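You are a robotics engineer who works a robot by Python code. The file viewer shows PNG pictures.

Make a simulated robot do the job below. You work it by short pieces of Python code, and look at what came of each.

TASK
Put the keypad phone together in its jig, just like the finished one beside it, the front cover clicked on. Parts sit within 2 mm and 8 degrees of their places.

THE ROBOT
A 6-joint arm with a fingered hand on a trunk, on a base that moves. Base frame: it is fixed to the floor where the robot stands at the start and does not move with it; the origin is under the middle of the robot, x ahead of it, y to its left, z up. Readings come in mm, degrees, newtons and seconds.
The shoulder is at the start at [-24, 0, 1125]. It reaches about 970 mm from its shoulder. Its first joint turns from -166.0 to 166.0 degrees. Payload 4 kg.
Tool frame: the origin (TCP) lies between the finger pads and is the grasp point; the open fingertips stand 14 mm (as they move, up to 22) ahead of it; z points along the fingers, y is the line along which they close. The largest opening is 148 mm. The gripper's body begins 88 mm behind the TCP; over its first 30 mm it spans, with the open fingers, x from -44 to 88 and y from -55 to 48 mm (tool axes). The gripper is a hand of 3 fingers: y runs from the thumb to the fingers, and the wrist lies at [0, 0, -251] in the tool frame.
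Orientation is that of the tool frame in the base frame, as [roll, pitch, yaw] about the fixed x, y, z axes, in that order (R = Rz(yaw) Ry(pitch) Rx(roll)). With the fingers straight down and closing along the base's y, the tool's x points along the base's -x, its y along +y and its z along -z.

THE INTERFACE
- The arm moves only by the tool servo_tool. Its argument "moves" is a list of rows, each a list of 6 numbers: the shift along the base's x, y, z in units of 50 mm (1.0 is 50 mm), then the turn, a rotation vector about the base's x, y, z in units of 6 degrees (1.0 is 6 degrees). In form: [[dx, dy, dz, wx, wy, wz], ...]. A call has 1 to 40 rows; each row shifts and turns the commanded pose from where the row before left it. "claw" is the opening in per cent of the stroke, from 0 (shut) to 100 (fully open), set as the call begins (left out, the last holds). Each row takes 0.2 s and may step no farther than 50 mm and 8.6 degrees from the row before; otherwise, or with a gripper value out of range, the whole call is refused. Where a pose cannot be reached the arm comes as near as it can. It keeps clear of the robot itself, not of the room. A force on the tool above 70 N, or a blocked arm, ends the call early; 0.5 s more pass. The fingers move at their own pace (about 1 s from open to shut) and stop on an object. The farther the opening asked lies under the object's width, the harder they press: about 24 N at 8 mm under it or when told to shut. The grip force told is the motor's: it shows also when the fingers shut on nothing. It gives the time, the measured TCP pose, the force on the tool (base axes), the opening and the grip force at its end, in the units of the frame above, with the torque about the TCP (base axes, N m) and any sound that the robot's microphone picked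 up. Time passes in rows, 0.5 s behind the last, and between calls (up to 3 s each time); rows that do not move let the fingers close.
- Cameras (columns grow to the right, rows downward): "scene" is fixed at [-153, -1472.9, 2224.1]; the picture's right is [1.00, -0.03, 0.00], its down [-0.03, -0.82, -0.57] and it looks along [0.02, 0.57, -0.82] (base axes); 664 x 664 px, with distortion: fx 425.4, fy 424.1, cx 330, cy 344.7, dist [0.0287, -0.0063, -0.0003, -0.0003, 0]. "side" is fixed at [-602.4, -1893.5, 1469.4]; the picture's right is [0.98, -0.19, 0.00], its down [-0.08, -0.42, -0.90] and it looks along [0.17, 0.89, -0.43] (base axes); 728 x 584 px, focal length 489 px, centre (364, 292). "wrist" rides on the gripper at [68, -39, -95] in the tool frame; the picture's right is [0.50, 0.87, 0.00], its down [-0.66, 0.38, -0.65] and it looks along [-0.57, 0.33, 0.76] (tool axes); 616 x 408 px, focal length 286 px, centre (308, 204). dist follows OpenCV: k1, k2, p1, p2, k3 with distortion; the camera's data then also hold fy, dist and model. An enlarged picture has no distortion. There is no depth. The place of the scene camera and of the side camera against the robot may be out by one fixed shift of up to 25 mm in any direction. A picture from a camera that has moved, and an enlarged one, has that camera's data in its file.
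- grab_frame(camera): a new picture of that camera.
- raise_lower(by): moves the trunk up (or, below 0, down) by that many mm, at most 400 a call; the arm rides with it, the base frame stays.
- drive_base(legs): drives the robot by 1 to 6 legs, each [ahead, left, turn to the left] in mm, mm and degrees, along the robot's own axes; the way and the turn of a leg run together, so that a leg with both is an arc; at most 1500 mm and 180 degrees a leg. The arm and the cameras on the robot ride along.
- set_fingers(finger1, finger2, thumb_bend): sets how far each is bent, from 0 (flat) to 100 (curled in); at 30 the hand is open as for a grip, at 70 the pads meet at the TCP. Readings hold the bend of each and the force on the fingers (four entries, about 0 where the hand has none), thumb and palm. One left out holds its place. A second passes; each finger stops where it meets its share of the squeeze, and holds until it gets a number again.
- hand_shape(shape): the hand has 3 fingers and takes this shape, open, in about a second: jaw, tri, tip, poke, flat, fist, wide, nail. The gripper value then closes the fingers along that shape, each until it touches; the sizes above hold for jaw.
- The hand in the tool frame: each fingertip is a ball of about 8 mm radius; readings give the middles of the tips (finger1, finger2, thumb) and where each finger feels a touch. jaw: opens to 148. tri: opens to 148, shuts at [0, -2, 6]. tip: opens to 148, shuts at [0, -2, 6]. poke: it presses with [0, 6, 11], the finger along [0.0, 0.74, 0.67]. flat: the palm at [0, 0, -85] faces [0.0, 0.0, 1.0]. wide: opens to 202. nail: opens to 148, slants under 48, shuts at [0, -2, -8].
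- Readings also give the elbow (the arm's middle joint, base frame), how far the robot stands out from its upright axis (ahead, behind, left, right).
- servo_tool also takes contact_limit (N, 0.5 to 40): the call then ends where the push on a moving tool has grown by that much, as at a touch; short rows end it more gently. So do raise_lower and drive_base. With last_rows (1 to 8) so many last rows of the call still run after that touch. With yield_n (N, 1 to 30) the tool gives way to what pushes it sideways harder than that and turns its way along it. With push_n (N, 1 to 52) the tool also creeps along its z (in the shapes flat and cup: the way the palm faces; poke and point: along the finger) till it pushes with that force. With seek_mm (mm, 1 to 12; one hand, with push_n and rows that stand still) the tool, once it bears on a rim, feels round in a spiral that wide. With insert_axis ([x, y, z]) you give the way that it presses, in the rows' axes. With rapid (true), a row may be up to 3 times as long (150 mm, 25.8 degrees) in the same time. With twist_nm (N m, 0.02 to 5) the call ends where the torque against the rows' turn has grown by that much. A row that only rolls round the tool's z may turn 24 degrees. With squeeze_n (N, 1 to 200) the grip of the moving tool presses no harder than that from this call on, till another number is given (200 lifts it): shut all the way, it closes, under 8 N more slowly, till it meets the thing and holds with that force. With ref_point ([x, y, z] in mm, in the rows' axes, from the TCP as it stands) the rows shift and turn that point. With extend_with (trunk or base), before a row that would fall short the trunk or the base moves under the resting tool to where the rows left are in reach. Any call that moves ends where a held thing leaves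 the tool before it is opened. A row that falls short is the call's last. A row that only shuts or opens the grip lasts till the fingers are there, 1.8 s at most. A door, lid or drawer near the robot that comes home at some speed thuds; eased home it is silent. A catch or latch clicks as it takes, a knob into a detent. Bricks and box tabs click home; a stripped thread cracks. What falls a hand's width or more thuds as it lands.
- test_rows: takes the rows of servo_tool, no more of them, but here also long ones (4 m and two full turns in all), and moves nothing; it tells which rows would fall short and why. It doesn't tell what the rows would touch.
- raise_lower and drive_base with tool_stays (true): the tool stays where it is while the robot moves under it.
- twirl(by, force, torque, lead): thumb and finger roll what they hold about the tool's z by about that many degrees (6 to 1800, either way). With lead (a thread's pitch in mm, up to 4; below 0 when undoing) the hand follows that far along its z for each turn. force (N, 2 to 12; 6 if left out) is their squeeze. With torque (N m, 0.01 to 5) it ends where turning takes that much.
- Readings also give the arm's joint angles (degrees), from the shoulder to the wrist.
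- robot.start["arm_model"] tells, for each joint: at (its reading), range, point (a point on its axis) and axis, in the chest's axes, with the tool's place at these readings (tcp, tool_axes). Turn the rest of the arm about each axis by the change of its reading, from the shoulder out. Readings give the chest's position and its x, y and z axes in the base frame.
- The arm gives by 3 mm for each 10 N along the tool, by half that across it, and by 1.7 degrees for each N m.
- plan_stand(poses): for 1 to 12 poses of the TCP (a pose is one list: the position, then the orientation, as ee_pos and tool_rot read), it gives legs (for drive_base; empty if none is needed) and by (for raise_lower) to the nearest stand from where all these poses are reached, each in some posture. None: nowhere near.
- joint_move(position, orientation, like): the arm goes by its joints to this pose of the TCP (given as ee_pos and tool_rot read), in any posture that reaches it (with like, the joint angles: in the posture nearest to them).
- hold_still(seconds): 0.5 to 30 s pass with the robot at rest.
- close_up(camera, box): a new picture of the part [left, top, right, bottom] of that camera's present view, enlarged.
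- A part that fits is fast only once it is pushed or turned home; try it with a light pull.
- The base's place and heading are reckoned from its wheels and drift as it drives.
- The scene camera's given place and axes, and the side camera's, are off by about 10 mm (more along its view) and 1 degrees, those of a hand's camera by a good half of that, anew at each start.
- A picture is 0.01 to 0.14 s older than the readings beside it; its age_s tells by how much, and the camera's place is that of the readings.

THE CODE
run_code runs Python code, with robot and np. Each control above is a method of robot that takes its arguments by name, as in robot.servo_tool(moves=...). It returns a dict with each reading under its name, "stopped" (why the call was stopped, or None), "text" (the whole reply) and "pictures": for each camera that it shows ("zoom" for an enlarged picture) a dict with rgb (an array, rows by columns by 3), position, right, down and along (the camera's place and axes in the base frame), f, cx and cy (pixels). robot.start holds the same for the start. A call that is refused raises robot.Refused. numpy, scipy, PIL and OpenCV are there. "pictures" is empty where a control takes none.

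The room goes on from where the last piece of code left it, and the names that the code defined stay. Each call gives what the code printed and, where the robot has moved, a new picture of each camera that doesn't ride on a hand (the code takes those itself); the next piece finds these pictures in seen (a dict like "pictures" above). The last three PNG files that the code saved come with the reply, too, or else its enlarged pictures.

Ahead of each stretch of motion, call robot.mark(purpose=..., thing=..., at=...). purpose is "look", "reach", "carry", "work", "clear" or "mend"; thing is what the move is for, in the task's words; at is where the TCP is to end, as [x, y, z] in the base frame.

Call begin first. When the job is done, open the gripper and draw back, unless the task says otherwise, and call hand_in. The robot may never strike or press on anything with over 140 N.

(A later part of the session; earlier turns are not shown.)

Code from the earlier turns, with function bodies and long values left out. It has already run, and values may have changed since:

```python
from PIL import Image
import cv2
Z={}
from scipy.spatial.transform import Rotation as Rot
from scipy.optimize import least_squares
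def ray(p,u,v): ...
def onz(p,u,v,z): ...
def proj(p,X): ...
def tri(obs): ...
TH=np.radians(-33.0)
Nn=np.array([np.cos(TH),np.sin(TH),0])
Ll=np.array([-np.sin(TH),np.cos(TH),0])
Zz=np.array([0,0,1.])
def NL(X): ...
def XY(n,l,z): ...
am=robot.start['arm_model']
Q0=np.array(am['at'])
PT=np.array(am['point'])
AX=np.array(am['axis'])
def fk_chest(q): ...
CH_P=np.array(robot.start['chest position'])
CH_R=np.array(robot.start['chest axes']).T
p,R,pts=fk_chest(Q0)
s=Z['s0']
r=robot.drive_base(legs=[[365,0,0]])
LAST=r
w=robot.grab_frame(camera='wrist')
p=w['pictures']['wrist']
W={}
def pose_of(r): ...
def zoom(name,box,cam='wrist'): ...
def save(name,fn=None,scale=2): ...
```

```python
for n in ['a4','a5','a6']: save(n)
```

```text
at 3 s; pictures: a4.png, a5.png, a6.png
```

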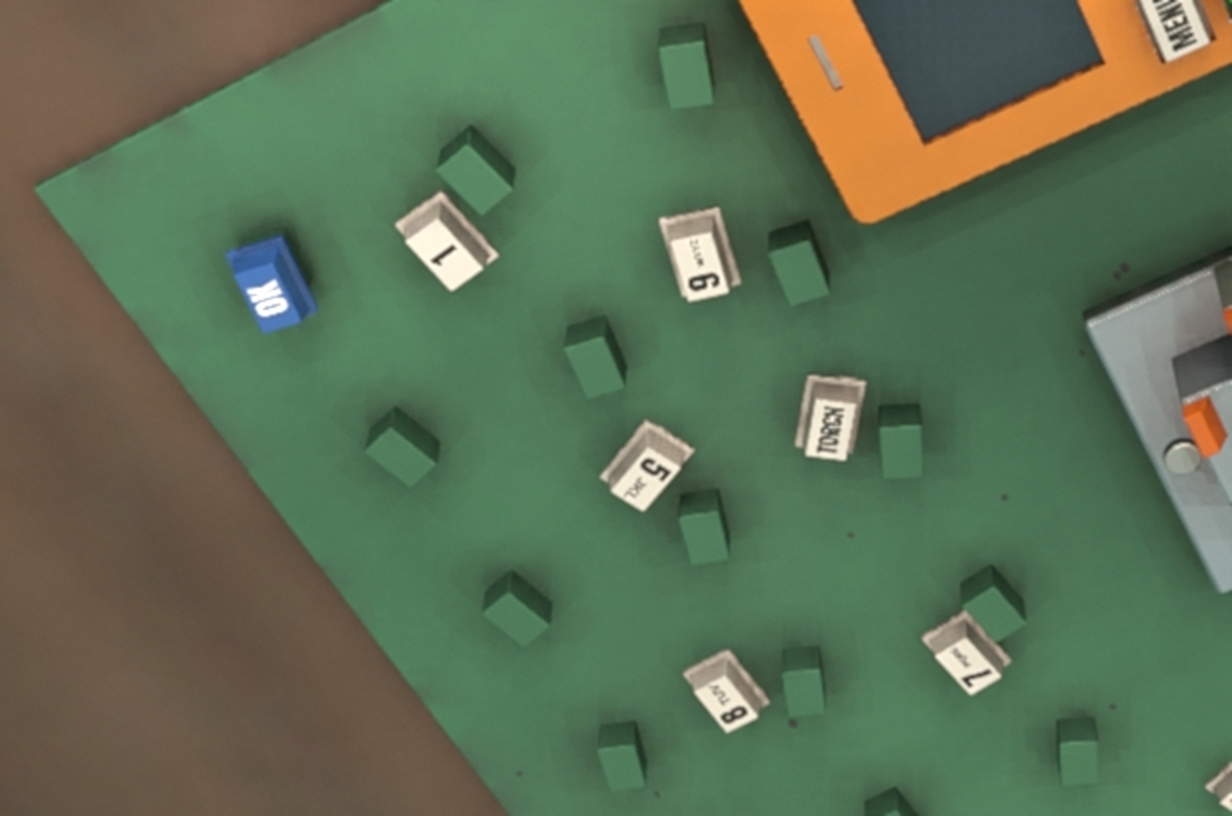

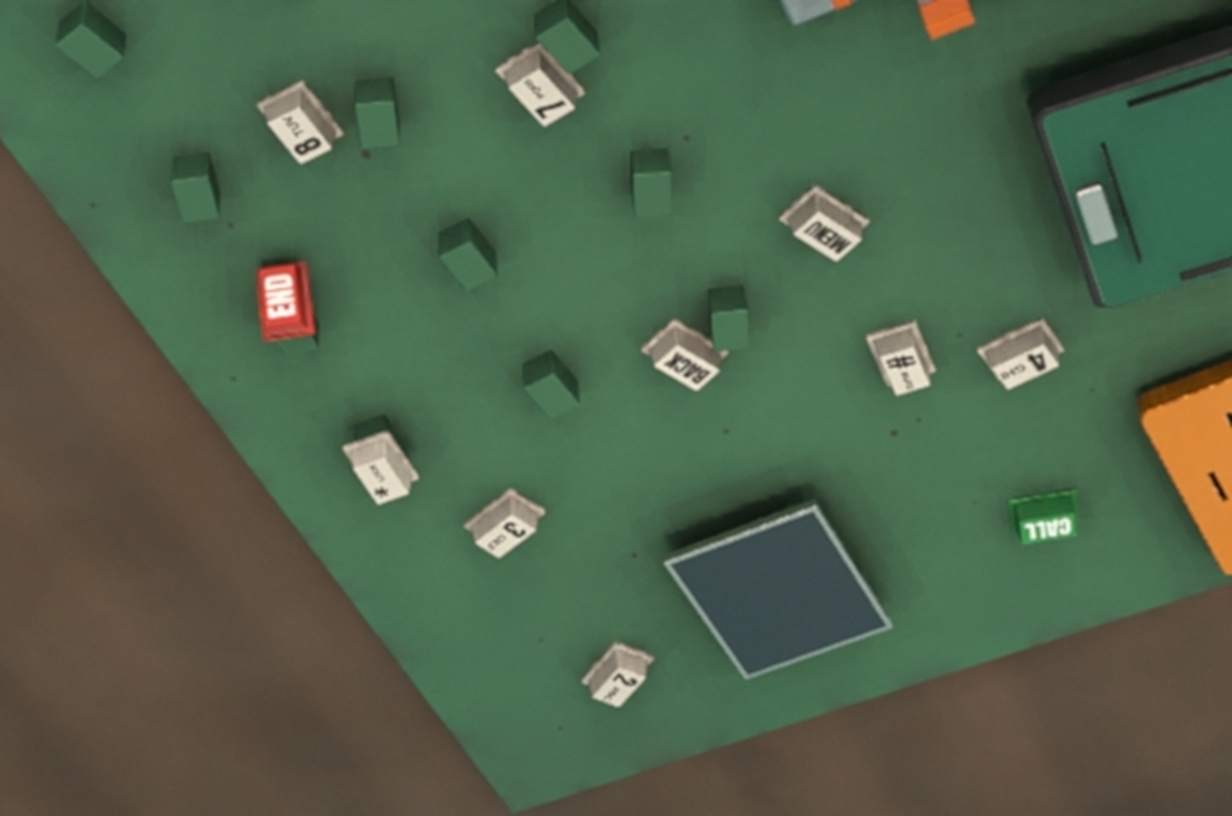

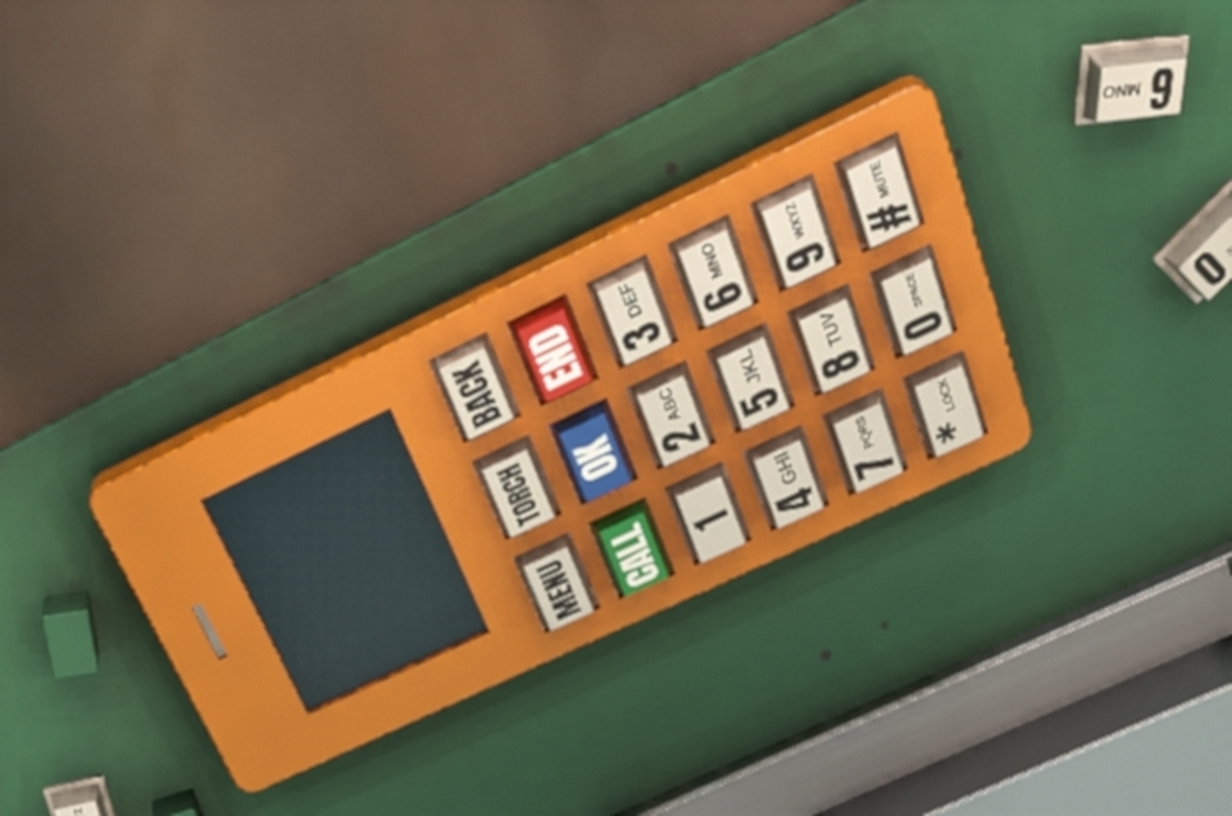

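```python
import pickle
def Rdown(yaw): return Rot.from_euler('xyz',[180,0,yaw],degrees=True).as_matrix()
def yaw_of(R): return np.degrees(np.arctan2(R[1,0],R[0,0]))
SH=np.array([344.,-2.])
def unwrap_yaw(yaw,P):
    a=np.degrees(np.arctan2(P[1]-SH[1],P[0]-SH[0])); c=88.6+a
    return c+(yaw-c+180)%360-180
def j7(yaw,P):
    a=np.degrees(np.arctan2(P[1]-SH[1],P[0]-SH[0])); return 88.6+a-unwrap_yaw(yaw,P)
CMD={'p':pose_of(LAST)[0],'R':pose_of(LAST)[1]}
LOG=[]
def show(r):
    print('t',r['t'],'stop',r['stopped'],'pos',r['ee_pos'],'NL',NL(r['ee_pos']),'rot',r['tool_rot'],'F',r['contact_force'],'M',r['moment'],'gap',r['finger_gap'],'gf',r['gripper_force'],'ff',r['finger forces'])
def rows_from(poses):
    rows=[];p=CMD['p'];R=CMD['R']
    for P,Rn in poses:
        w=Rot.from_matrix(Rn@R.T).as_rotvec(degrees=True)
        rows.append([float(x) for x in np.r_[(P-p)/50,w/6]]);p=P;R=Rn
    return rows
def send(poses,quiet=False,**kw):
    global LAST
    rows=rows_from(poses)
    r=robot.servo_tool(moves=rows,**kw)
    LAST=r;LOG.append((poses[-1],kw,{k:v for k,v in r.items() if k!='pictures'}))
    if r['stopped'] or 'push_n' in kw or 'yield_n' in kw:
        CMD['p'],CMD['R']=pose_of(r)
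    else:
        CMD['p'],CMD['R']=np.array(poses[-1][0]),poses[-1][1]
    if not quiet:
        show(r); p,R=pose_of(r); print('   err',p-poses[-1][0],Rot.from_matrix(R@poses[-1][1].T).as_rotvec(degrees=True),'rows',len(rows))
    return r
def line(P,yaw,vmax=45,wmax=8.2,nmin=2):
    p0=CMD['p'];y0=unwrap_yaw(yaw_of(CMD['R']),p0);y1=unwrap_yaw(yaw,P)
    d=np.linalg.norm(P-p0)
    n=max(nmin,int(np.ceil(max(d/vmax,abs(y1-y0)/wmax)+1)))
    wts=np.ones(n);wts[0]=wts[-1]=0.5
    s=np.cumsum(wts)/wts.sum()
    return [(p0+(P-p0)*t,Rdown(y0+(y1-y0)*t)) for t in s]
def grab(name):
    p=dict(robot.grab_frame(camera='wrist')['pictures']['wrist']);p['pose']=pose_of(LAST);p['cam']='wrist';p['tips']=np.array(LAST['fingertips']);W[name]=p;return p
P=XY(640,300,1070)
robot.mark(purpose='reach',thing='phone body',at=[775,-10,850])
r=send(line(P,110))
print(r['text']);print(r['pictures'].keys())
grab('b');save('b')
```

```text
t 5.1 stop None pos [700.4, -94.6, 1071.0] NL [ 638.93  302.13 1071.  ] rot [-179.9, -0.2, 109.8] F [-0.8, -0.8, -0.3] M [-0.02, -0.01, -0.03] gap 147.7 gf 0.0 ff [0.1, 0.0, 0.1, 0.1, 0.0, 0.1]
   err [0.26 2.37 1.  ] [ 0.15  0.16 -0.2 ] rows 10
t: 5.1
ee_pos: [700.4, -94.6, 1071.0]
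tool_rot: [-179.9, -0.2, 109.8]
contact_force: [-0.8, -0.8, -0.3]
moment: [-0.02, -0.01, -0.03]
finger_gap: 147.7
gripper_force: 0.0
shape: jaw
bend: [30.0, 30.0, 30.0]
finger forces: [0.1, 0.0, 0.1, 0.1, 0.0, 0.1]
fingertips: [[70.4, 40.7, 6.1], [-71.0, 40.7, 6.0], [0.1, -82.2, 6.7]]
joint angles: [15.7, -2.6, 0.0, 121.6, 2.6, 53.8, -37.1]
elbow: [410.3, -5.8, 1497.6]
joints allow a turn about the tool's z of: [210.0, -130.0]
trunk travel left (down, up): [-275.0, 42.0]
robot x, y, heading: [371.2, -3.5, 0.0]
stands out: [408.0, 278.0, 357.0, 260.0]
chest position: [312.7, -2.2, 1129.4]
chest axes: [[0.9912, -0.0038, -0.1323], [0.0038, 1.0, 0.0001], [0.1323, -0.0006, 0.9912]]
dict_keys([])
at 5 s; pictures: scene, side, b.png
```

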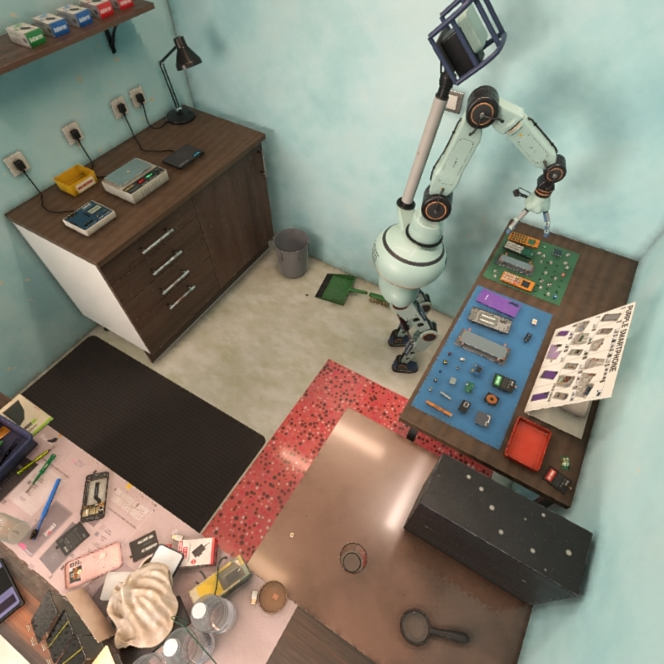

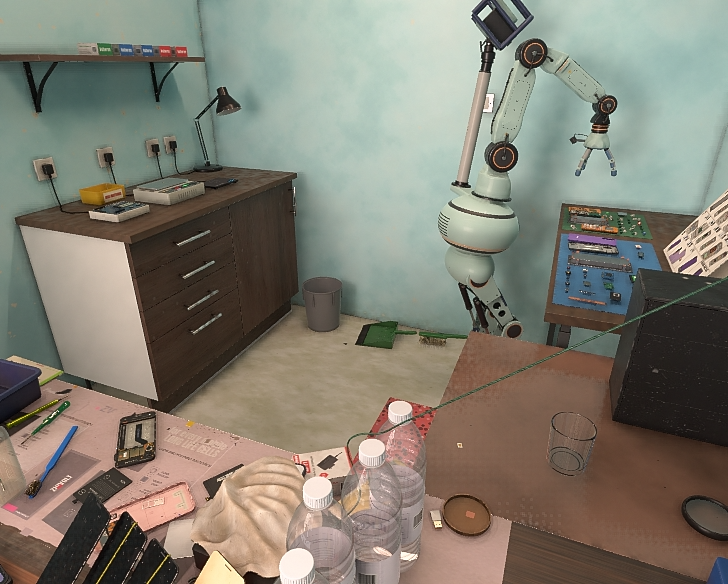

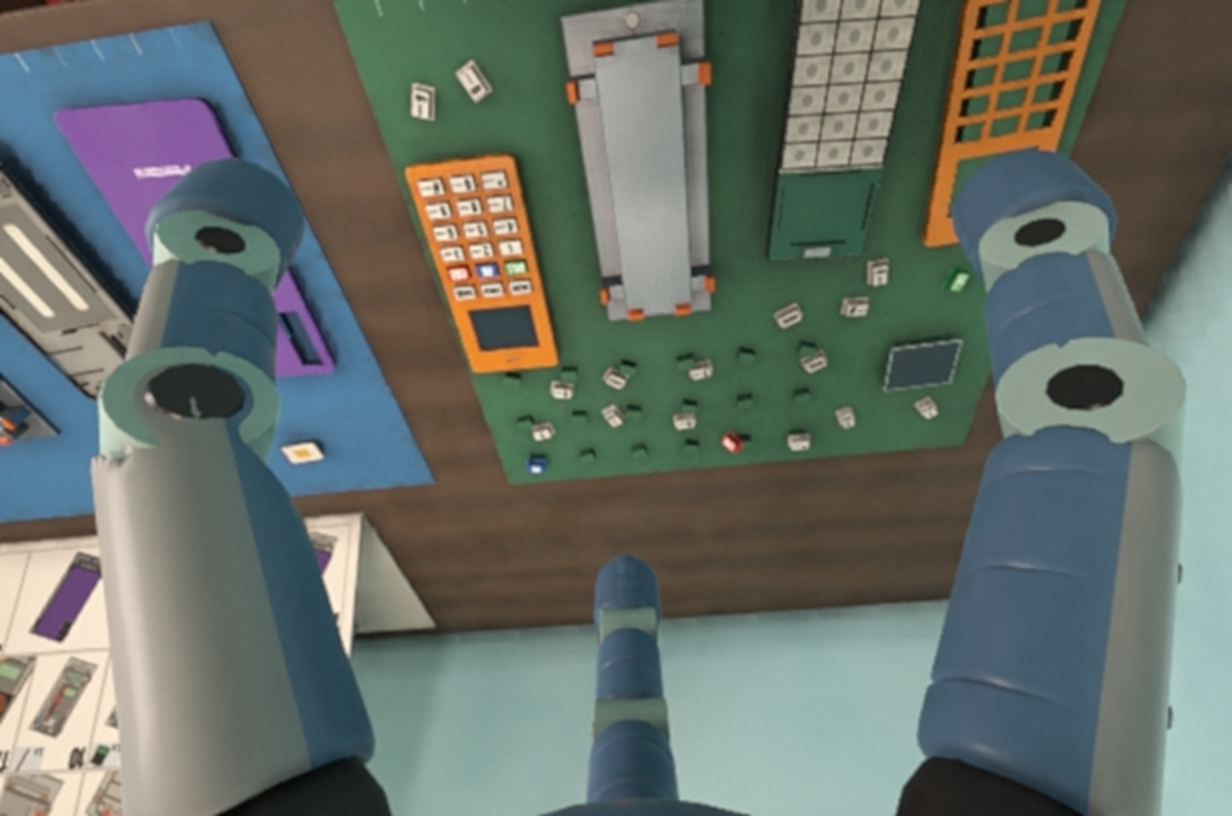

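```python
def mosaic(name,box=(0,0,616,408),S=4):
    """stitch enlarged tiles into one virtual picture, S times the plain one"""
    x0,y0,x1,y1=box
    tw,th=616/S,408/S
    nx=int(np.ceil((x1-x0)/(tw-4)));ny=int(np.ceil((y1-y0)/(th-4)))
    Wd,Hd=int((x1-x0)*S),int((y1-y0)*S)
    acc=np.zeros((Hd,Wd,3),np.float32);wt=np.zeros((Hd,Wd),np.float32)
    f=286.2*S;cx=(308-x0)*S;cy=(204-y0)*S
    for j in range(ny):
        for i in range(nx):
            bx=min(max(0,x0+i*(tw-4)),616-tw);by=min(max(0,y0+j*(th-4)),408-th)
            p=robot.close_up(camera='wrist',box=[float(bx),float(by),float(bx+tw),float(by+th)])['pictures']['zoom']
            k=f/p['f']
            M=np.array([[k,0,cx-k*p['cx']+0.5*(k-1)],[0,k,cy-k*p['cy']+0.5*(k-1)]])
            h,w_=p['rgb'].shape[:2]
            m=np.minimum(np.minimum(np.arange(w_)+1,w_-np.arange(w_))[None,:],np.minimum(np.arange(h)+1,h-np.arange(h))[:,None]).clip(0,8).astype(np.float32)
            mm=cv2.warpAffine(m,M,(Wd,Hd))
            acc+=cv2.warpAffine(p['rgb'].astype(np.float32),M,(Wd,Hd),flags=cv2.INTER_CUBIC,borderMode=cv2.BORDER_REPLICATE)*mm[...,None];wt+=mm
    q=dict(p);q.update(rgb=(acc/np.maximum(wt,1e-3)[...,None]).clip(0,255).astype(np.uint8),f=f,cx=cx,cy=cy,pose=pose_of(LAST),cam='wrist',tips=np.array(LAST['fingertips']))
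    W[name]=q;return q
import time
t0=time.time();q=mosaic('B',(150,0,570,260),S=5);print(time.time()-t0,q['rgb'].shape)
save('B',scale=0.8)
p=W['b'];P0,R0=p['pose']
print(R0.T@(p['position']-P0),np.round([R0.T@p[k] for k in('right','down','along')],4).tolist())
p=W['B'];print(R0.T@(p['position']-P0),np.round([R0.T@p[k] for k in('right','down','along')],4).tolist())
```

```text
23.280001163482666 (1300, 2100, 3)
[ 68.92 -37.75 -93.99] [[0.4996, 0.8663, 0.0022], [-0.6538, 0.3787, -0.6551], [-0.5683, 0.326, 0.7556]]
[ 68.92 -37.75 -93.99] [[0.4996, 0.8663, 0.0022], [-0.6538, 0.3787, -0.6551], [-0.5683, 0.326, 0.7556]]
at 5 s; pictures: B.png
```

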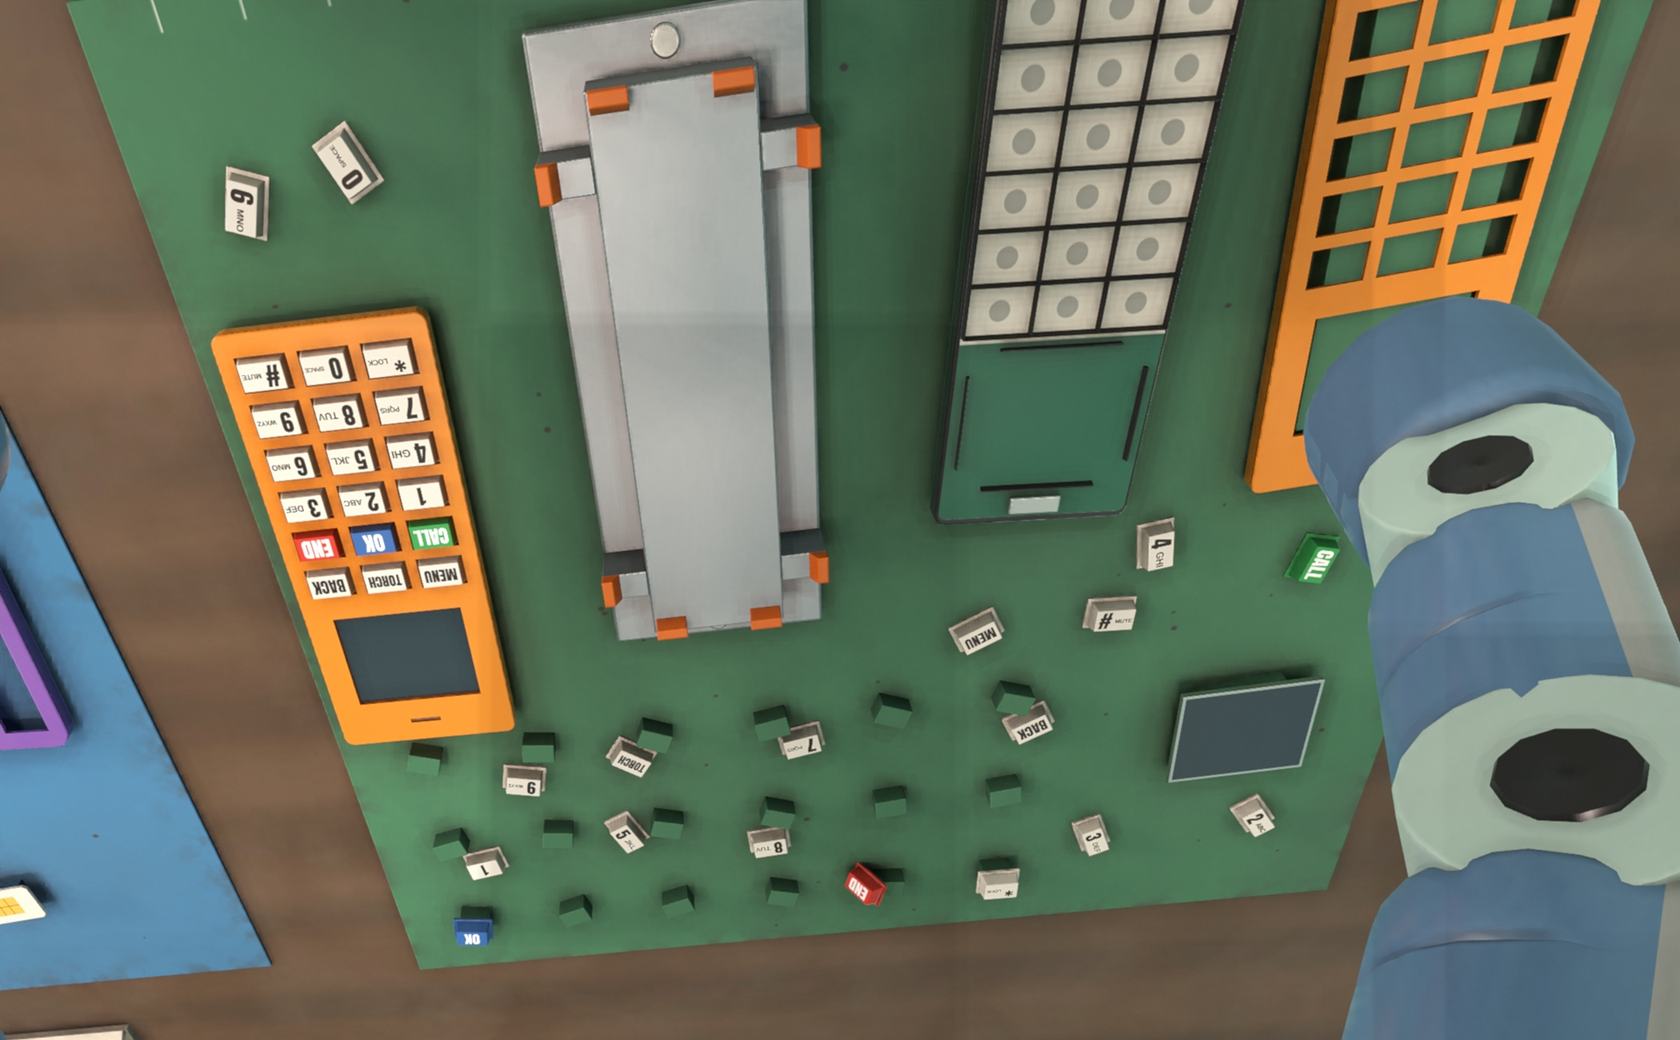

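```python
def fk(r):
    Pc=np.array(r['chest position']);Rc=np.array(r['chest axes']).T
    p,R,_=fk_chest(np.array(r['joint angles']));return Rc@p+Pc,Rc@R
MT=np.array([68,-39,-95.]);
MR=np.array([[0.5,0.8660,0],[-0.6545,0.3779,-0.6549],[-0.5672,0.3275,0.7557]]).T
u_,s_,v_=np.linalg.svd(MR);MR=u_@v_
def camR(p): return np.array([p['right'],p['down'],p['along']]).T
def tool_from_cam(p):
    R=camR(p)@MR.T;return p['position']-R@MT,R
def cmp(r,p):
    for nm,(P,R) in (('read',pose_of(r)),('fk',fk(r)),('cam',tool_from_cam(p)),('cmd',(CMD['p'],CMD['R']))):
        print('  ',nm,P,Rot.from_matrix(R@CMD['R'].T).as_rotvec(degrees=True))
cmp(LAST,W['b']); W['B']['r']=LAST; W['B']['cmd']=(CMD['p'].copy(),CMD['R'].copy())
P=XY(690,420,1010)
r=send(line(P,35))
grab('c');save('c');cmp(LAST,W['c'])
```

```text
   read [ 700.4  -94.6 1071. ] [ 0.15  0.16 -0.2 ]
   fk [ 699.7   -95.89 1070.49] [ 0.07  0.08 -0.22]
   cam [ 701.14  -93.5  1070.01] [ 0.05  0.23 -0.22]
   cmd [ 700.14  -96.97 1070.  ] [0. 0. 0.]
t 7.6 stop None pos [808.1, -24.5, 1009.2] NL [ 691.07  419.58 1009.2 ] rot [179.8, 0.1, 34.9] F [-0.5, 0.1, -0.1] M [0.01, 0.02, -0.02] gap 147.7 gf 0.1 ff [0.0, 0.0, 0.1, 0.0, 0.1, 0.1]
   err [ 0.67 -0.94 -0.8 ] [-0.22 -0.03 -0.1 ] rows 11
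   read [ 808.1  -24.5 1009.2] [-0.22 -0.03 -0.1 ]
   fk [ 807.77  -24.54 1009.19] [-0.26  0.02 -0.16]
   cam [ 807.79  -22.07 1008.78] [-0.11 -0.1  -0.11]
   cmd [ 807.43  -23.56 1010.  ] [0. 0. 0.]
at 8 s; pictures: scene, side, c.png
```

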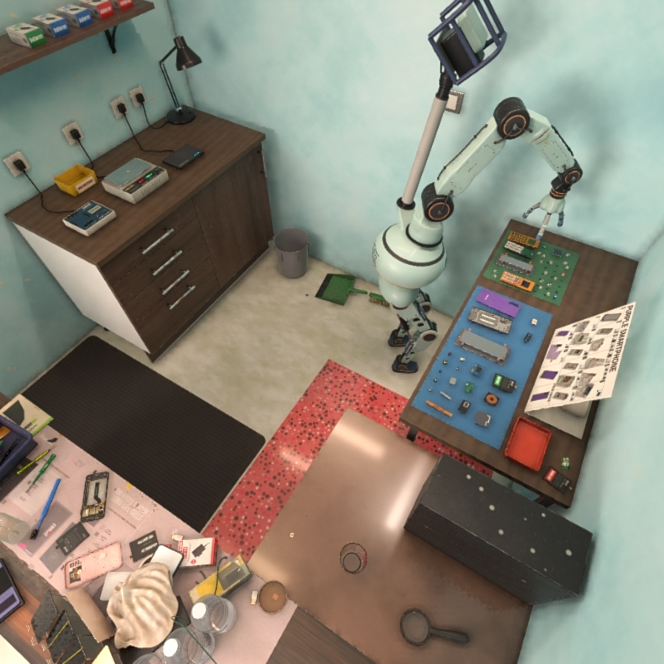

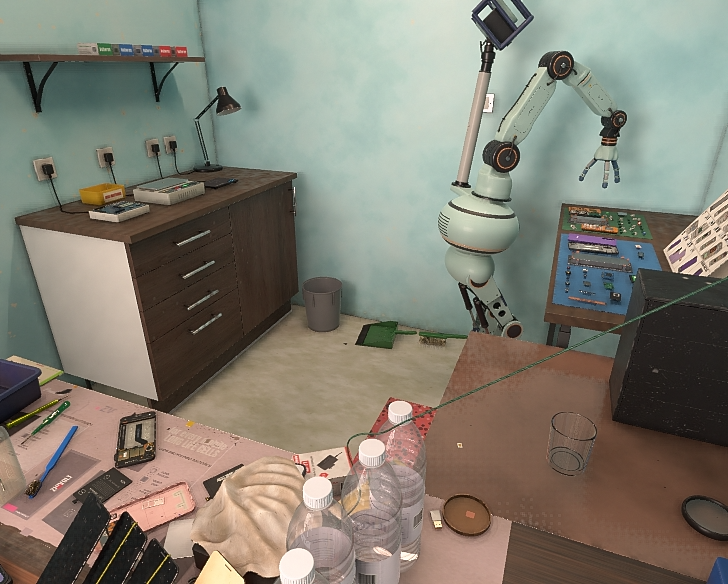

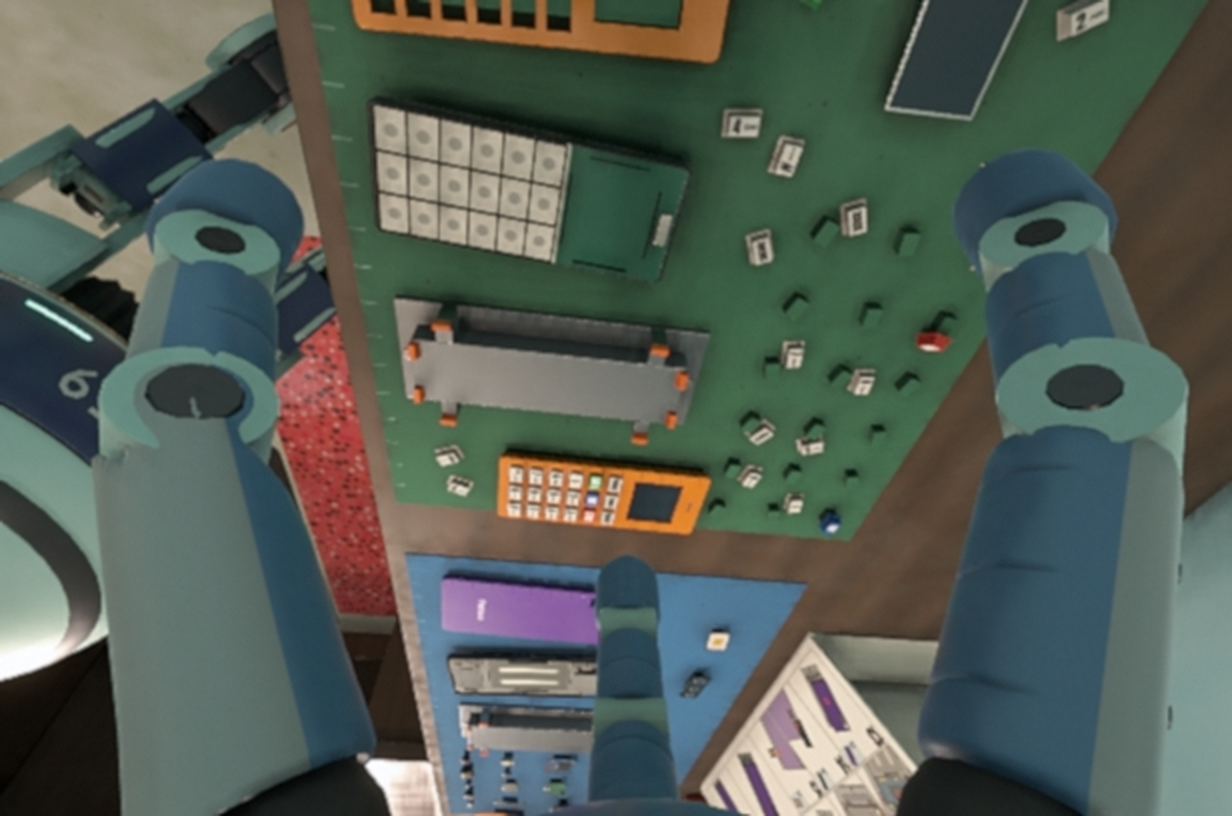

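```python
q=mosaic('C',(150,0,570,280),S=5);q['r']=LAST;q['cmd']=(CMD['p'].copy(),CMD['R'].copy())
save('C',scale=0.8)
```

```text
at 8 s; pictures: C.png
```

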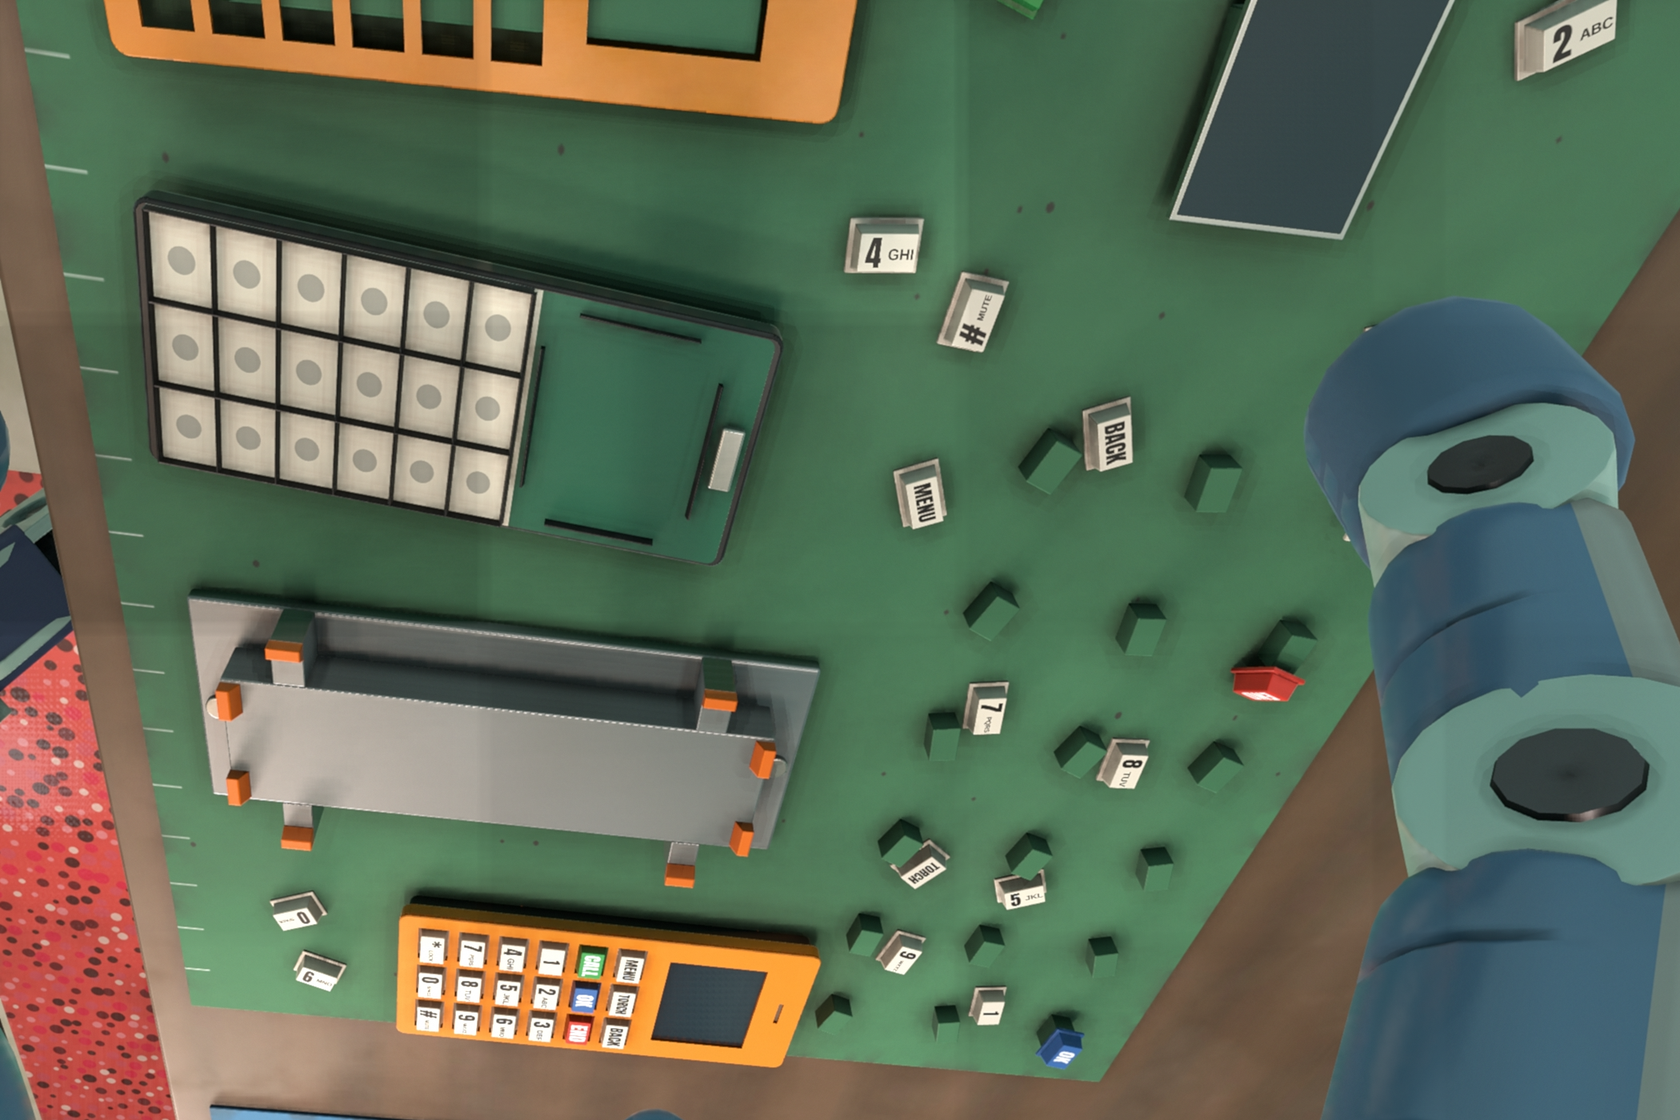

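```python
def gray(p):
    if '_g' not in p: p['_g']=cv2.cvtColor(p['rgb'],cv2.COLOR_RGB2GRAY).astype(np.float32)
    return p['_g']
def blob(p,u,v,rad,it=3):
    """centre of a dark blob; pixel coordinates have the pixel's corner at integers"""
    g=cv2.GaussianBlur(gray(p),(0,0),0.8) if '_gb' not in p else p['_gb'];p['_gb']=g
    for _ in range(it):
        x0,y0=int(u-rad-1),int(v-rad-1);x1,y1=int(u+rad+2),int(v+rad+2)
        if x0<0 or y0<0 or x1>g.shape[1] or y1>g.shape[0]: return None
        s=g[y0:y1,x0:x1];yy,xx=np.mgrid[y0:y1,x0:x1]+0.5
        rr=np.hypot(xx-u,yy-v);m=rr<rad
        bg=np.median(s[m&(rr>rad*0.8)]);lo=np.percentile(s[rr<rad*0.6],8)
        if bg-lo<6: return None
        w=((bg-s)/(bg-lo)-0.3).clip(0,0.4)*m
        n,lab=cv2.connectedComponents((w>0).astype(np.uint8))
        if n<2: return None
        best=min(range(1,n),key=lambda k:np.hypot(xx[lab==k].mean()-u,yy[lab==k].mean()-v)+20/np.sqrt((lab==k).sum()))
        w=w*(lab==best)
        u,v=(w*xx).sum()/w.sum(),(w*yy).sum()/w.sum()
    return u,v
OBS={}  # point name -> {picture name:(u,v)}
def addobs(pt,pic,u,v,rad=None,sc=1.0):
    u,v=u/sc,v/sc
    if rad:
        b=blob(W[pic],u,v,rad)
        if b is None: print('no blob',pt,pic);return
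        u,v=b
    OBS.setdefault(pt,{})[pic]=(u,v)
# domes: row 0 next to the display, col 0 = left (+L)
dC=[[(497,328),(487,408),(478,483)],[(436,315),(428,396),(421,472)],[(373,301),(369,384),(364,461)],[(310,288),(308,372),(306,449)],[(246,274),(246,359),(248,438)],[(181,260),(185,347),(188,426)]]
dA=[[(583,349),(568,289),(554,226)],[(645,330),(632,269),(619,205)],[(708,311),(696,249),(684,185)],[(772,292),(761,229),(749,164)],[(836,272),(826,208),(816,143)],[(901,252),(893,187),(884,121)]]
dB=[[(1135,303),(1067,307),(999,311)],[(1147,249),(1077,253),(1007,258)],[(1159,192),(1087,197),(1015,201)],[(1172,132),(1098,137),(1023,142)],[(1186,68),(1109,73),(1032,77)]]
for i in range(6):
    for j in range(3):
        addobs(f'd{i}{j}','C',*dC[i][j],rad=26,sc=0.8);addobs(f'd{i}{j}','a3',*dA[i][j],rad=10,sc=2)
        if i<5: addobs(f'd{i}{j}','B',*dB[i][j],rad=21,sc=0.8)
for k in ['d00','d02','d40','d42','d50','d52']:
    X,e=tri([(W[n],*uv) for n,uv in OBS[k].items()]);print(k,X,NL(X),e)
# specks
spC=[(165,157),(561,149),(861,134),(1050,207),(1020,209),(1161,315),(917,296),(256,563),(946,612),(1118,715),(1278,774),(973,799),(883,773),(535,843),(502,841),(193,844),(1559,139),(1369,205),(1063,36),(1178,718)]
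for i,(u,v) in enumerate(spC):
    X=onz(W['C'],u/.8,v/.8,835)
    print(i,NL(X),'B',proj(W['B'],X)[0]*.8,[(n,(proj(W[n],X)[0]*2).round()) for n in ['a1','a2','a3','a4','a5','a6'] if (0<proj(W[n],X)[0]).all() and (proj(W[n],X)[0]<[616,408]).all()])
```

```text
d00 [785.54  -6.09 875.8 ] [662.13 422.73 875.8 ] [1.6, 1.6, 0.2]
d02 [766.04 -31.98 875.06] [659.87 390.39 875.06] [1.6, 1.7, 0.1]
d40 [747.22  22.62 875.36] [614.35 425.94 875.36] [2.2, 2.3, 0.1]
d42 [727.64  -3.31 874.82] [612.06 393.52 874.82] [2.1, 2.3, 0.3]
d50 [737.57  29.88 875.21] [602.31 426.77 875.21] [2.4, 2.4]
d52 [717.82   3.91 874.57] [599.88 394.23 874.57] [2.3, 2.3]
0 [590.78 434.11 835.  ] B [1178.81  -88.28] [('a2', array([976., 605.])), ('a3', array([878., 142.]))]
1 [671.85 446.77 835.  ] B [1172.22  281.66] [('a2', array([615., 782.])), ('a3', array([505., 325.]))]
2 [732.49 457.87 835.  ] B [1174.07  486.53] [('a3', array([255., 453.])), ('a5', array([1032.,  301.]))]
3 [775.97 450.18 835.  ] B [1126.25  612.95] [('a3', array([ 65., 496.])), ('a5', array([826., 346.]))]
4 [769.78 448.94 835.  ] B [1125.25  596.93] [('a3', array([ 88., 483.])), ('a5', array([851., 333.]))]
5 [809.05 432.47 835.  ] B [1059.71  700.42] [('a5', array([653., 344.]))]
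6 [753.3 428.9 835. ] B [1068.51  558.54] [('a3', array([126., 399.])), ('a5', array([892., 242.]))]
7 [602.34 341.4  835.  ] B [770.94  34.47] [('a2', array([833., 273.]))]
8 [785.22 351.67 835.  ] B [826.26 667.71] [('a4', array([1028.,  600.])), ('a5', array([601.,  31.]))]
9 [845.31 325.42 835.  ] B [758.97 807.81] [('a4', array([694., 617.])), ('a5', array([267.,  49.]))]
10 [902.27 311.09 835.  ] B [731.59 915.89] [('a4', array([409., 671.]))]
11 [814.24 289.13 835.  ] B [654.33 752.54] [('a4', array([747., 414.]))]
12 [783.96 295.34 835.  ] B [662.26 681.75] [('a4', array([909., 375.]))]
13 [682.46 252.74 835.  ] B [479.09 408.56] [('a1', array([306., 743.])), ('a2', array([283.,  59.])), ('a6', array([743., 493.]))]
14 [672.03 252.18 835.  ] B [469.44 372.94] [('a1', array([364., 713.])), ('a2', array([337.,  31.])), ('a6', array([803., 461.]))]
15 [575.03 237.67 835.  ] B [317.07 -38.55] [('a1', array([936., 347.]))]
16 [875.05 476.64 835.  ] B [1157.49  829.14] [('a5', array([466., 565.]))]
17 [843.1  459.83 835.  ] B [1125.2  768.6] [('a5', array([561., 475.]))]
18 [767.15 479.53 835.  ] B [1223.92  579.35] [('a3', array([144., 564.])), ('a5', array([912., 420.]))]
19 [863.   326.76 835.  ] B [764.89 841.98] [('a4', array([619., 655.])), ('a5', array([192.,  86.]))]
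at 8 s; pictures: none, as the robot has not moved
```

```python
zm=859
for i,(u,v) in enumerate(spC):
    addobs(f's{i}','C',u,v,rad=12,sc=.8)
    if f's{i}' not in OBS: continue
    X=onz(W['C'],*OBS[f's{i}']['C'],zm)
    print(i,NL(X),'B',(proj(W['B'],X)[0]*.8).round(),[(n,(proj(W[n],X)[0]*2).round().tolist()) for n in ['a1','a2','a3','a4','a5','a6'] if (0<proj(W[n],X)[0]).all() and (proj(W[n],X)[0]<[616,408]).all()])
```

```text
0 [598.75 439.76 859.  ] B [1239.  -40.] [('a2', [984.0, 705.0]), ('a3', [887.0, 245.0])]
1 [672.5  451.37 859.  ] B [1224.  310.] [('a3', [537.0, 411.0])]
2 [727.81 461.47 859.  ] B [1220.  506.] [('a3', [301.0, 528.0]), ('a5', [1081.0, 382.0])]
3 [767.36 454.47 859.  ] B [1170.  627.] [('a3', [121.0, 567.0]), ('a5', [887.0, 423.0])]
4 [761.67 453.32 859.  ] B [1170.  612.] [('a3', [144.0, 555.0]), ('a5', [911.0, 411.0])]
5 [797.66 438.34 859.  ] B [1103.  712.] [('a5', [723.0, 422.0])]
6 [746.66 435.07 859.  ] B [1115.  575.] [('a3', [180.0, 479.0]), ('a5', [951.0, 328.0])]
7 [609.18 355.29 859.  ] B [843.  76.] [('a2', [853.0, 406.0])]
8 [775.88 364.8  859.  ] B [877. 681.] [('a2', [60.0, 759.0]), ('a4', [1109.0, 705.0]), ('a5', [683.0, 137.0])]
9 [830.55 340.77 859.  ] B [806. 816.] [('a4', [796.0, 720.0]), ('a5', [370.0, 152.0])]
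10 [882.32 327.85 859.  ] B [776. 921.] [('a4', [529.0, 770.0]), ('a5', [103.0, 201.0])]
11 [802.32 307.9  859.  ] B [706. 763.] [('a4', [852.0, 538.0])]
12 [774.84 313.25 859.  ] B [716. 694.] [('a4', [1003.0, 501.0])]
13 [682.41 274.79 859.  ] B [549. 432.] [('a2', [346.0, 219.0]), ('a6', [813.0, 671.0])]
14 [672.68 274.2  859.  ] B [541. 397.] [('a2', [398.0, 193.0]), ('a6', [870.0, 642.0])]
15 [584.34 260.87 859.  ] B [409.   7.] [('a1', [957.0, 565.0])]
16 [857.61 478.52 859.  ] B [1194.  837.] [('a5', [543.0, 625.0])]
17 [828.   463.43 859.  ] B [1165.  777.] [('a5', [638.0, 542.0])]
18 [759.31 481.28 859.  ] B [1266.  595.] [('a3', [194.0, 630.0]), ('a5', [966.0, 491.0])]
no blob s19 C
at 8 s; pictures: none, as the robot has not moved
```

```python
spB={1:(1227,305),3:(1174,628),4:(1172,612),5:(1106,714),7:(843,67),8:(879,681),9:(806,819),11:(706,765),12:(715,695),13:(547,429),14:(539,394)}
for i,(u,v) in spB.items(): addobs(f's{i}','B',u,v,rad=9,sc=.8)
spA={1:('a3',554,414),2:('a3',311,535),3:('a5',894,433),4:('a5',918,420),5:('a5',726,431),6:('a5',959,335),7:('a2',876,397),8:('a4',1113,706),9:('a4',793,722),10:('a4',519,773),11:('a4',850,535),12:('a4',1004,497),13:('a2',357,204),14:('a2',410,177),15:('a1',985,539),16:('a5',541,640),17:('a5',634,555),18:('a3',202,640)}
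for i,(n,u,v) in spA.items(): addobs(f's{i}',n,u,v,rad=5.5,sc=2)
STN={n:'A' for n in ['a','a1','a2','a3','a4','a5','a6']};STN.update(b='B',B='B',c='C',C='C')
STP={'A':tool_from_cam(W['a']),'B':tool_from_cam(W['B']),'C':tool_from_cam(W['C'])}
CAL={'t':np.zeros(3),'w':np.zeros(3),'k':0.0}
DST={}
def campose(st,cal=None,d=None):
    cal=cal or CAL;P,R=STP[st]
    if d is None: d=DST.get(st,np.zeros(6))
    P=P+d[:3];R=Rot.from_rotvec(d[3:],degrees=True).as_matrix()@R
    return P+R@(MT+cal['t']),R@MR@Rot.from_rotvec(cal['w'],degrees=True).as_matrix()
def cam(name,cal=None,d=None):
    c,Rc=campose(STN[name],cal,d);p=W[name];k=(cal or CAL)['k']
    return dict(position=c,right=Rc[:,0],down=Rc[:,1],along=Rc[:,2],f=p['f']*(1+k),cx=p['cx'],cy=p['cy'],rgb=p['rgb'])
PTS={}
def bundle(sp=0.8,sr=0.12,verbose=True,kprior=0.001):
    global CAL
    names=[k for k,v in OBS.items() if len({STN[n] for n in v})>=2]
    sts=sorted({STN[n] for k in names for n in OBS[k]})
    X0=np.array([tri([(cam(n),*uv) for n,uv in OBS[k].items()])[0] for k in names])
    ob=[(i,sts.index(STN[n]),(uv[0]-W[n]['cx'])/W[n]['f'],(uv[1]-W[n]['cy'])/W[n]['f'],k,n) for i,k in enumerate(names) for n,uv in OBS[k].items()]
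    ii=np.array([o[0] for o in ob]);jj=np.array([o[1] for o in ob]);uv=np.array([o[2:4] for o in ob])
    ns=len(sts)
    mat=np.array([i for i,k in enumerate(names) if k[0]=='s'],int)
    def unpack(x): return {'t':x[:3],'w':x[3:6],'k':x[6]},x[8:8+6*ns].reshape(ns,6),x[8+6*ns:].reshape(-1,3)
    def res(x,raw=False):
        cal,d,X=unpack(x)
        cp=[campose(s,cal,d[i]) for i,s in enumerate(sts)]
        C=np.array([c[0] for c in cp]);Rc=np.array([c[1] for c in cp])
        v=np.einsum('nij,ni->nj',Rc[jj],X[ii]-C[jj])
        e=(v[:,:2]/v[:,2:]*(1+cal['k'])-uv)
        if raw: return e*v[:,2:]
        return np.r_[(e/3e-4).ravel(),(d[:,:3]/sp).ravel(),(d[:,3:]/sr).ravel(),cal['t']/5,cal['w']/0.7,cal['k']/kprior,(X[mat,2]-x[7])/0.1]
    x0=np.r_[CAL['t'],CAL['w'],CAL['k'],859,np.concatenate([DST.get(s,np.zeros(6)) for s in sts]),X0.ravel()]
    s=least_squares(res,x0,loss='soft_l1',f_scale=2.0,x_scale='jac')
    cal,d,X=unpack(s.x);CAL=cal
    for i,st in enumerate(sts): DST[st]=d[i]
    for i,k in enumerate(names): PTS[k]=X[i]
    e=res(s.x,True);en=np.linalg.norm(e,axis=1)
    cov=np.linalg.pinv(s.jac.T@s.jac)
    if verbose:
        print('cal',cal,'zmat',s.x[7],'sd',np.sqrt(np.diag(cov))[:8],'rms mm',np.sqrt((en**2).mean()))
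        for i,st in enumerate(sts): print(st,d[i])
        print([(ob[i][4],ob[i][5],round(en[i],2)) for i in np.argsort(-en)[:6]])
    return s.x[7]
ZM=bundle()
for k in PTS: print(k,NL(PTS[k]))
```

```text
no blob s2 a3
no blob s6 a5
no blob s16 a5
no blob s18 a3
cal {'t': array([ 3.69, -6.49,  0.01]), 'w': array([0.37, 0.05, 0.06]), 'k': np.float64(0.00024843188004399435)} zmat 844.7348103203492 sd [1.85 2.03 5.   0.08 0.36 0.42 0.   5.45] rms mm 0.10691531886701278
A [ 0.05  0.15 -0.04 -0.03  0.03  0.03]
B [-0.3  -0.24 -0.16  0.05 -0.05 -0.02]
C [ 0.26  0.09  0.2  -0.01  0.06 -0.01]
[('s8', 'B', np.float64(0.63)), ('s17', 'a5', np.float64(0.58)), ('d01', 'a3', np.float64(0.27)), ('d01', 'C', np.float64(0.23)), ('s8', 'C', np.float64(0.18)), ('d01', 'B', np.float64(0.13))]
d00 [658.34 425.5  860.93]
d01 [656.91 408.52 860.89]
d02 [655.92 391.52 860.77]
d10 [645.86 426.33 861.01]
d11 [644.68 409.41 860.84]
d12 [643.51 392.4  860.82]
d20 [633.35 427.28 860.89]
d21 [632.17 410.28 860.85]
d22 [631.   393.27 860.85]
d30 [620.84 428.16 860.83]
d31 [619.66 411.14 860.85]
d32 [618.48 394.14 860.86]
d40 [608.31 429.03 860.85]
d41 [607.14 412.01 860.85]
d42 [605.96 395.   860.83]
d50 [595.8  429.89 860.85]
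d51 [594.62 412.88 860.85]
d52 [593.45 395.86 860.85]
s1 [667.68 456.23 844.74]
s3 [767.97 459.49 844.74]
s4 [761.96 458.27 844.73]
s5 [799.97 442.44 844.73]
s7 [600.85 355.   844.73]
s8 [776.85 365.13 844.87]
s9 [834.28 339.69 844.73]
s10 [888.8  326.13 844.73]
s11 [804.43 305.19 844.72]
s12 [775.48 310.82 844.73]
s13 [678.06 270.46 844.72]
s14 [667.81 269.84 844.71]
s15 [574.8  255.92 844.73]
s17 [832.25 468.9  844.69]
at 8 s; pictures: none, as the robot has not moved
```

```python
def toolcam(name,cal=None):
    cal=cal or CAL;Rc=MR@Rot.from_rotvec(cal['w'],degrees=True).as_matrix();p=W[name]
    return dict(position=MT+cal['t'],right=Rc[:,0],down=Rc[:,1],along=Rc[:,2],f=p['f'],cx=p['cx'],cy=p['cy'],rgb=p['rgb'])
def sphere_outline(c,X,r,n=60):
    d=X-c['position'];D=np.linalg.norm(d);d=d/D
    a=np.cross(d,[0,0,1.]);a/=np.linalg.norm(a);b=np.cross(d,a)
    t=np.linspace(0,2*np.pi,n);rr=r*np.sqrt(1-r*r/D/D)
    return proj(c,X-d*r*r/D+rr*(np.outer(np.cos(t),a)+np.outer(np.sin(t),b)))
def draw(img,pts,col,sc=1,closed=False,th=1):
    cv2.polylines(img,[np.round((np.asarray(pts)*sc-0.5)*16).astype(np.int32)],closed,col,th,cv2.LINE_AA,4)
zoom('t1',[50,65,200,165]);zoom('t2',[450,60,600,160]);zoom('t3',[255,265,375,345])
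ims=[]
for n in ['t1','t2','t3']:
    im=W[n]['rgb'].copy()
    for tz,col in ((-5,(255,0,0)),(0,(255,255,0)),(5,(0,255,255))):
        c=toolcam(n,dict(CAL,t=CAL['t']+[0,0,tz]))
        for T in W[n]['tips']: draw(im,sphere_outline(c,T,8),col)
    ims.append(im)
Image.fromarray(np.vstack(ims)).save('tips.png')
h=robot.close_up(camera='side',box=[570,135,650,199])
h=robot.close_up(camera='scene',box=[505,175,585,255])
```

```text
at 8 s; pictures: tips.png
```

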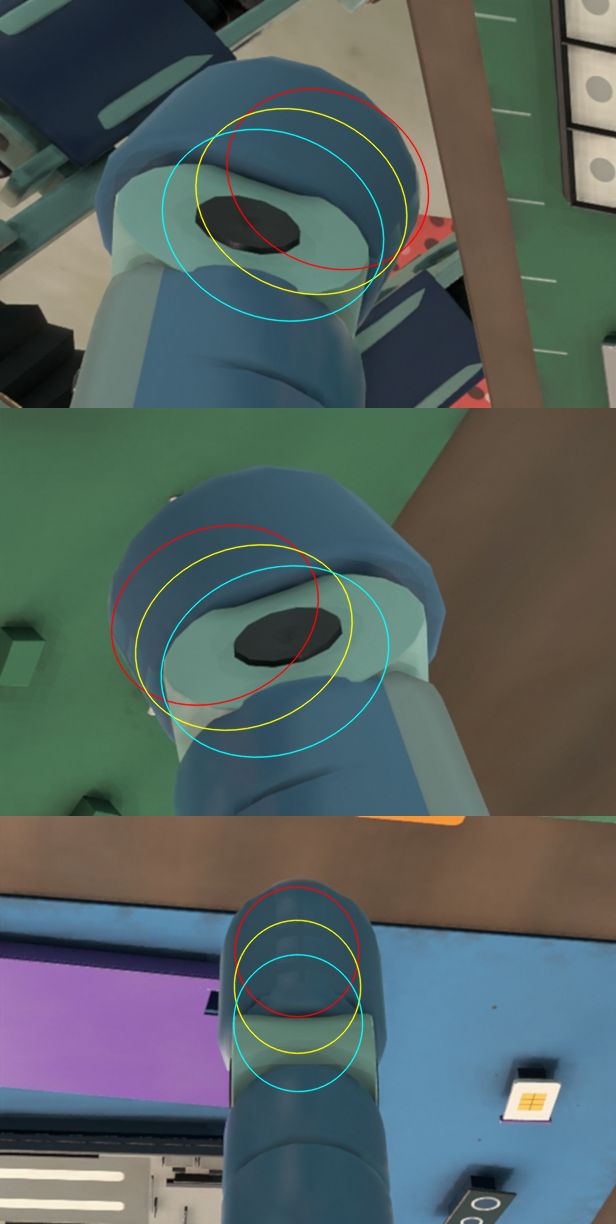

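```python
h1=zoom('h1',[570,135,640,195],'side')
h2=zoom('h2',[512,180,580,248],'scene')
save('h1',scale=1.5);save('h2',scale=1.5)
```

```text
at 8 s; pictures: h1.png, h2.png
```

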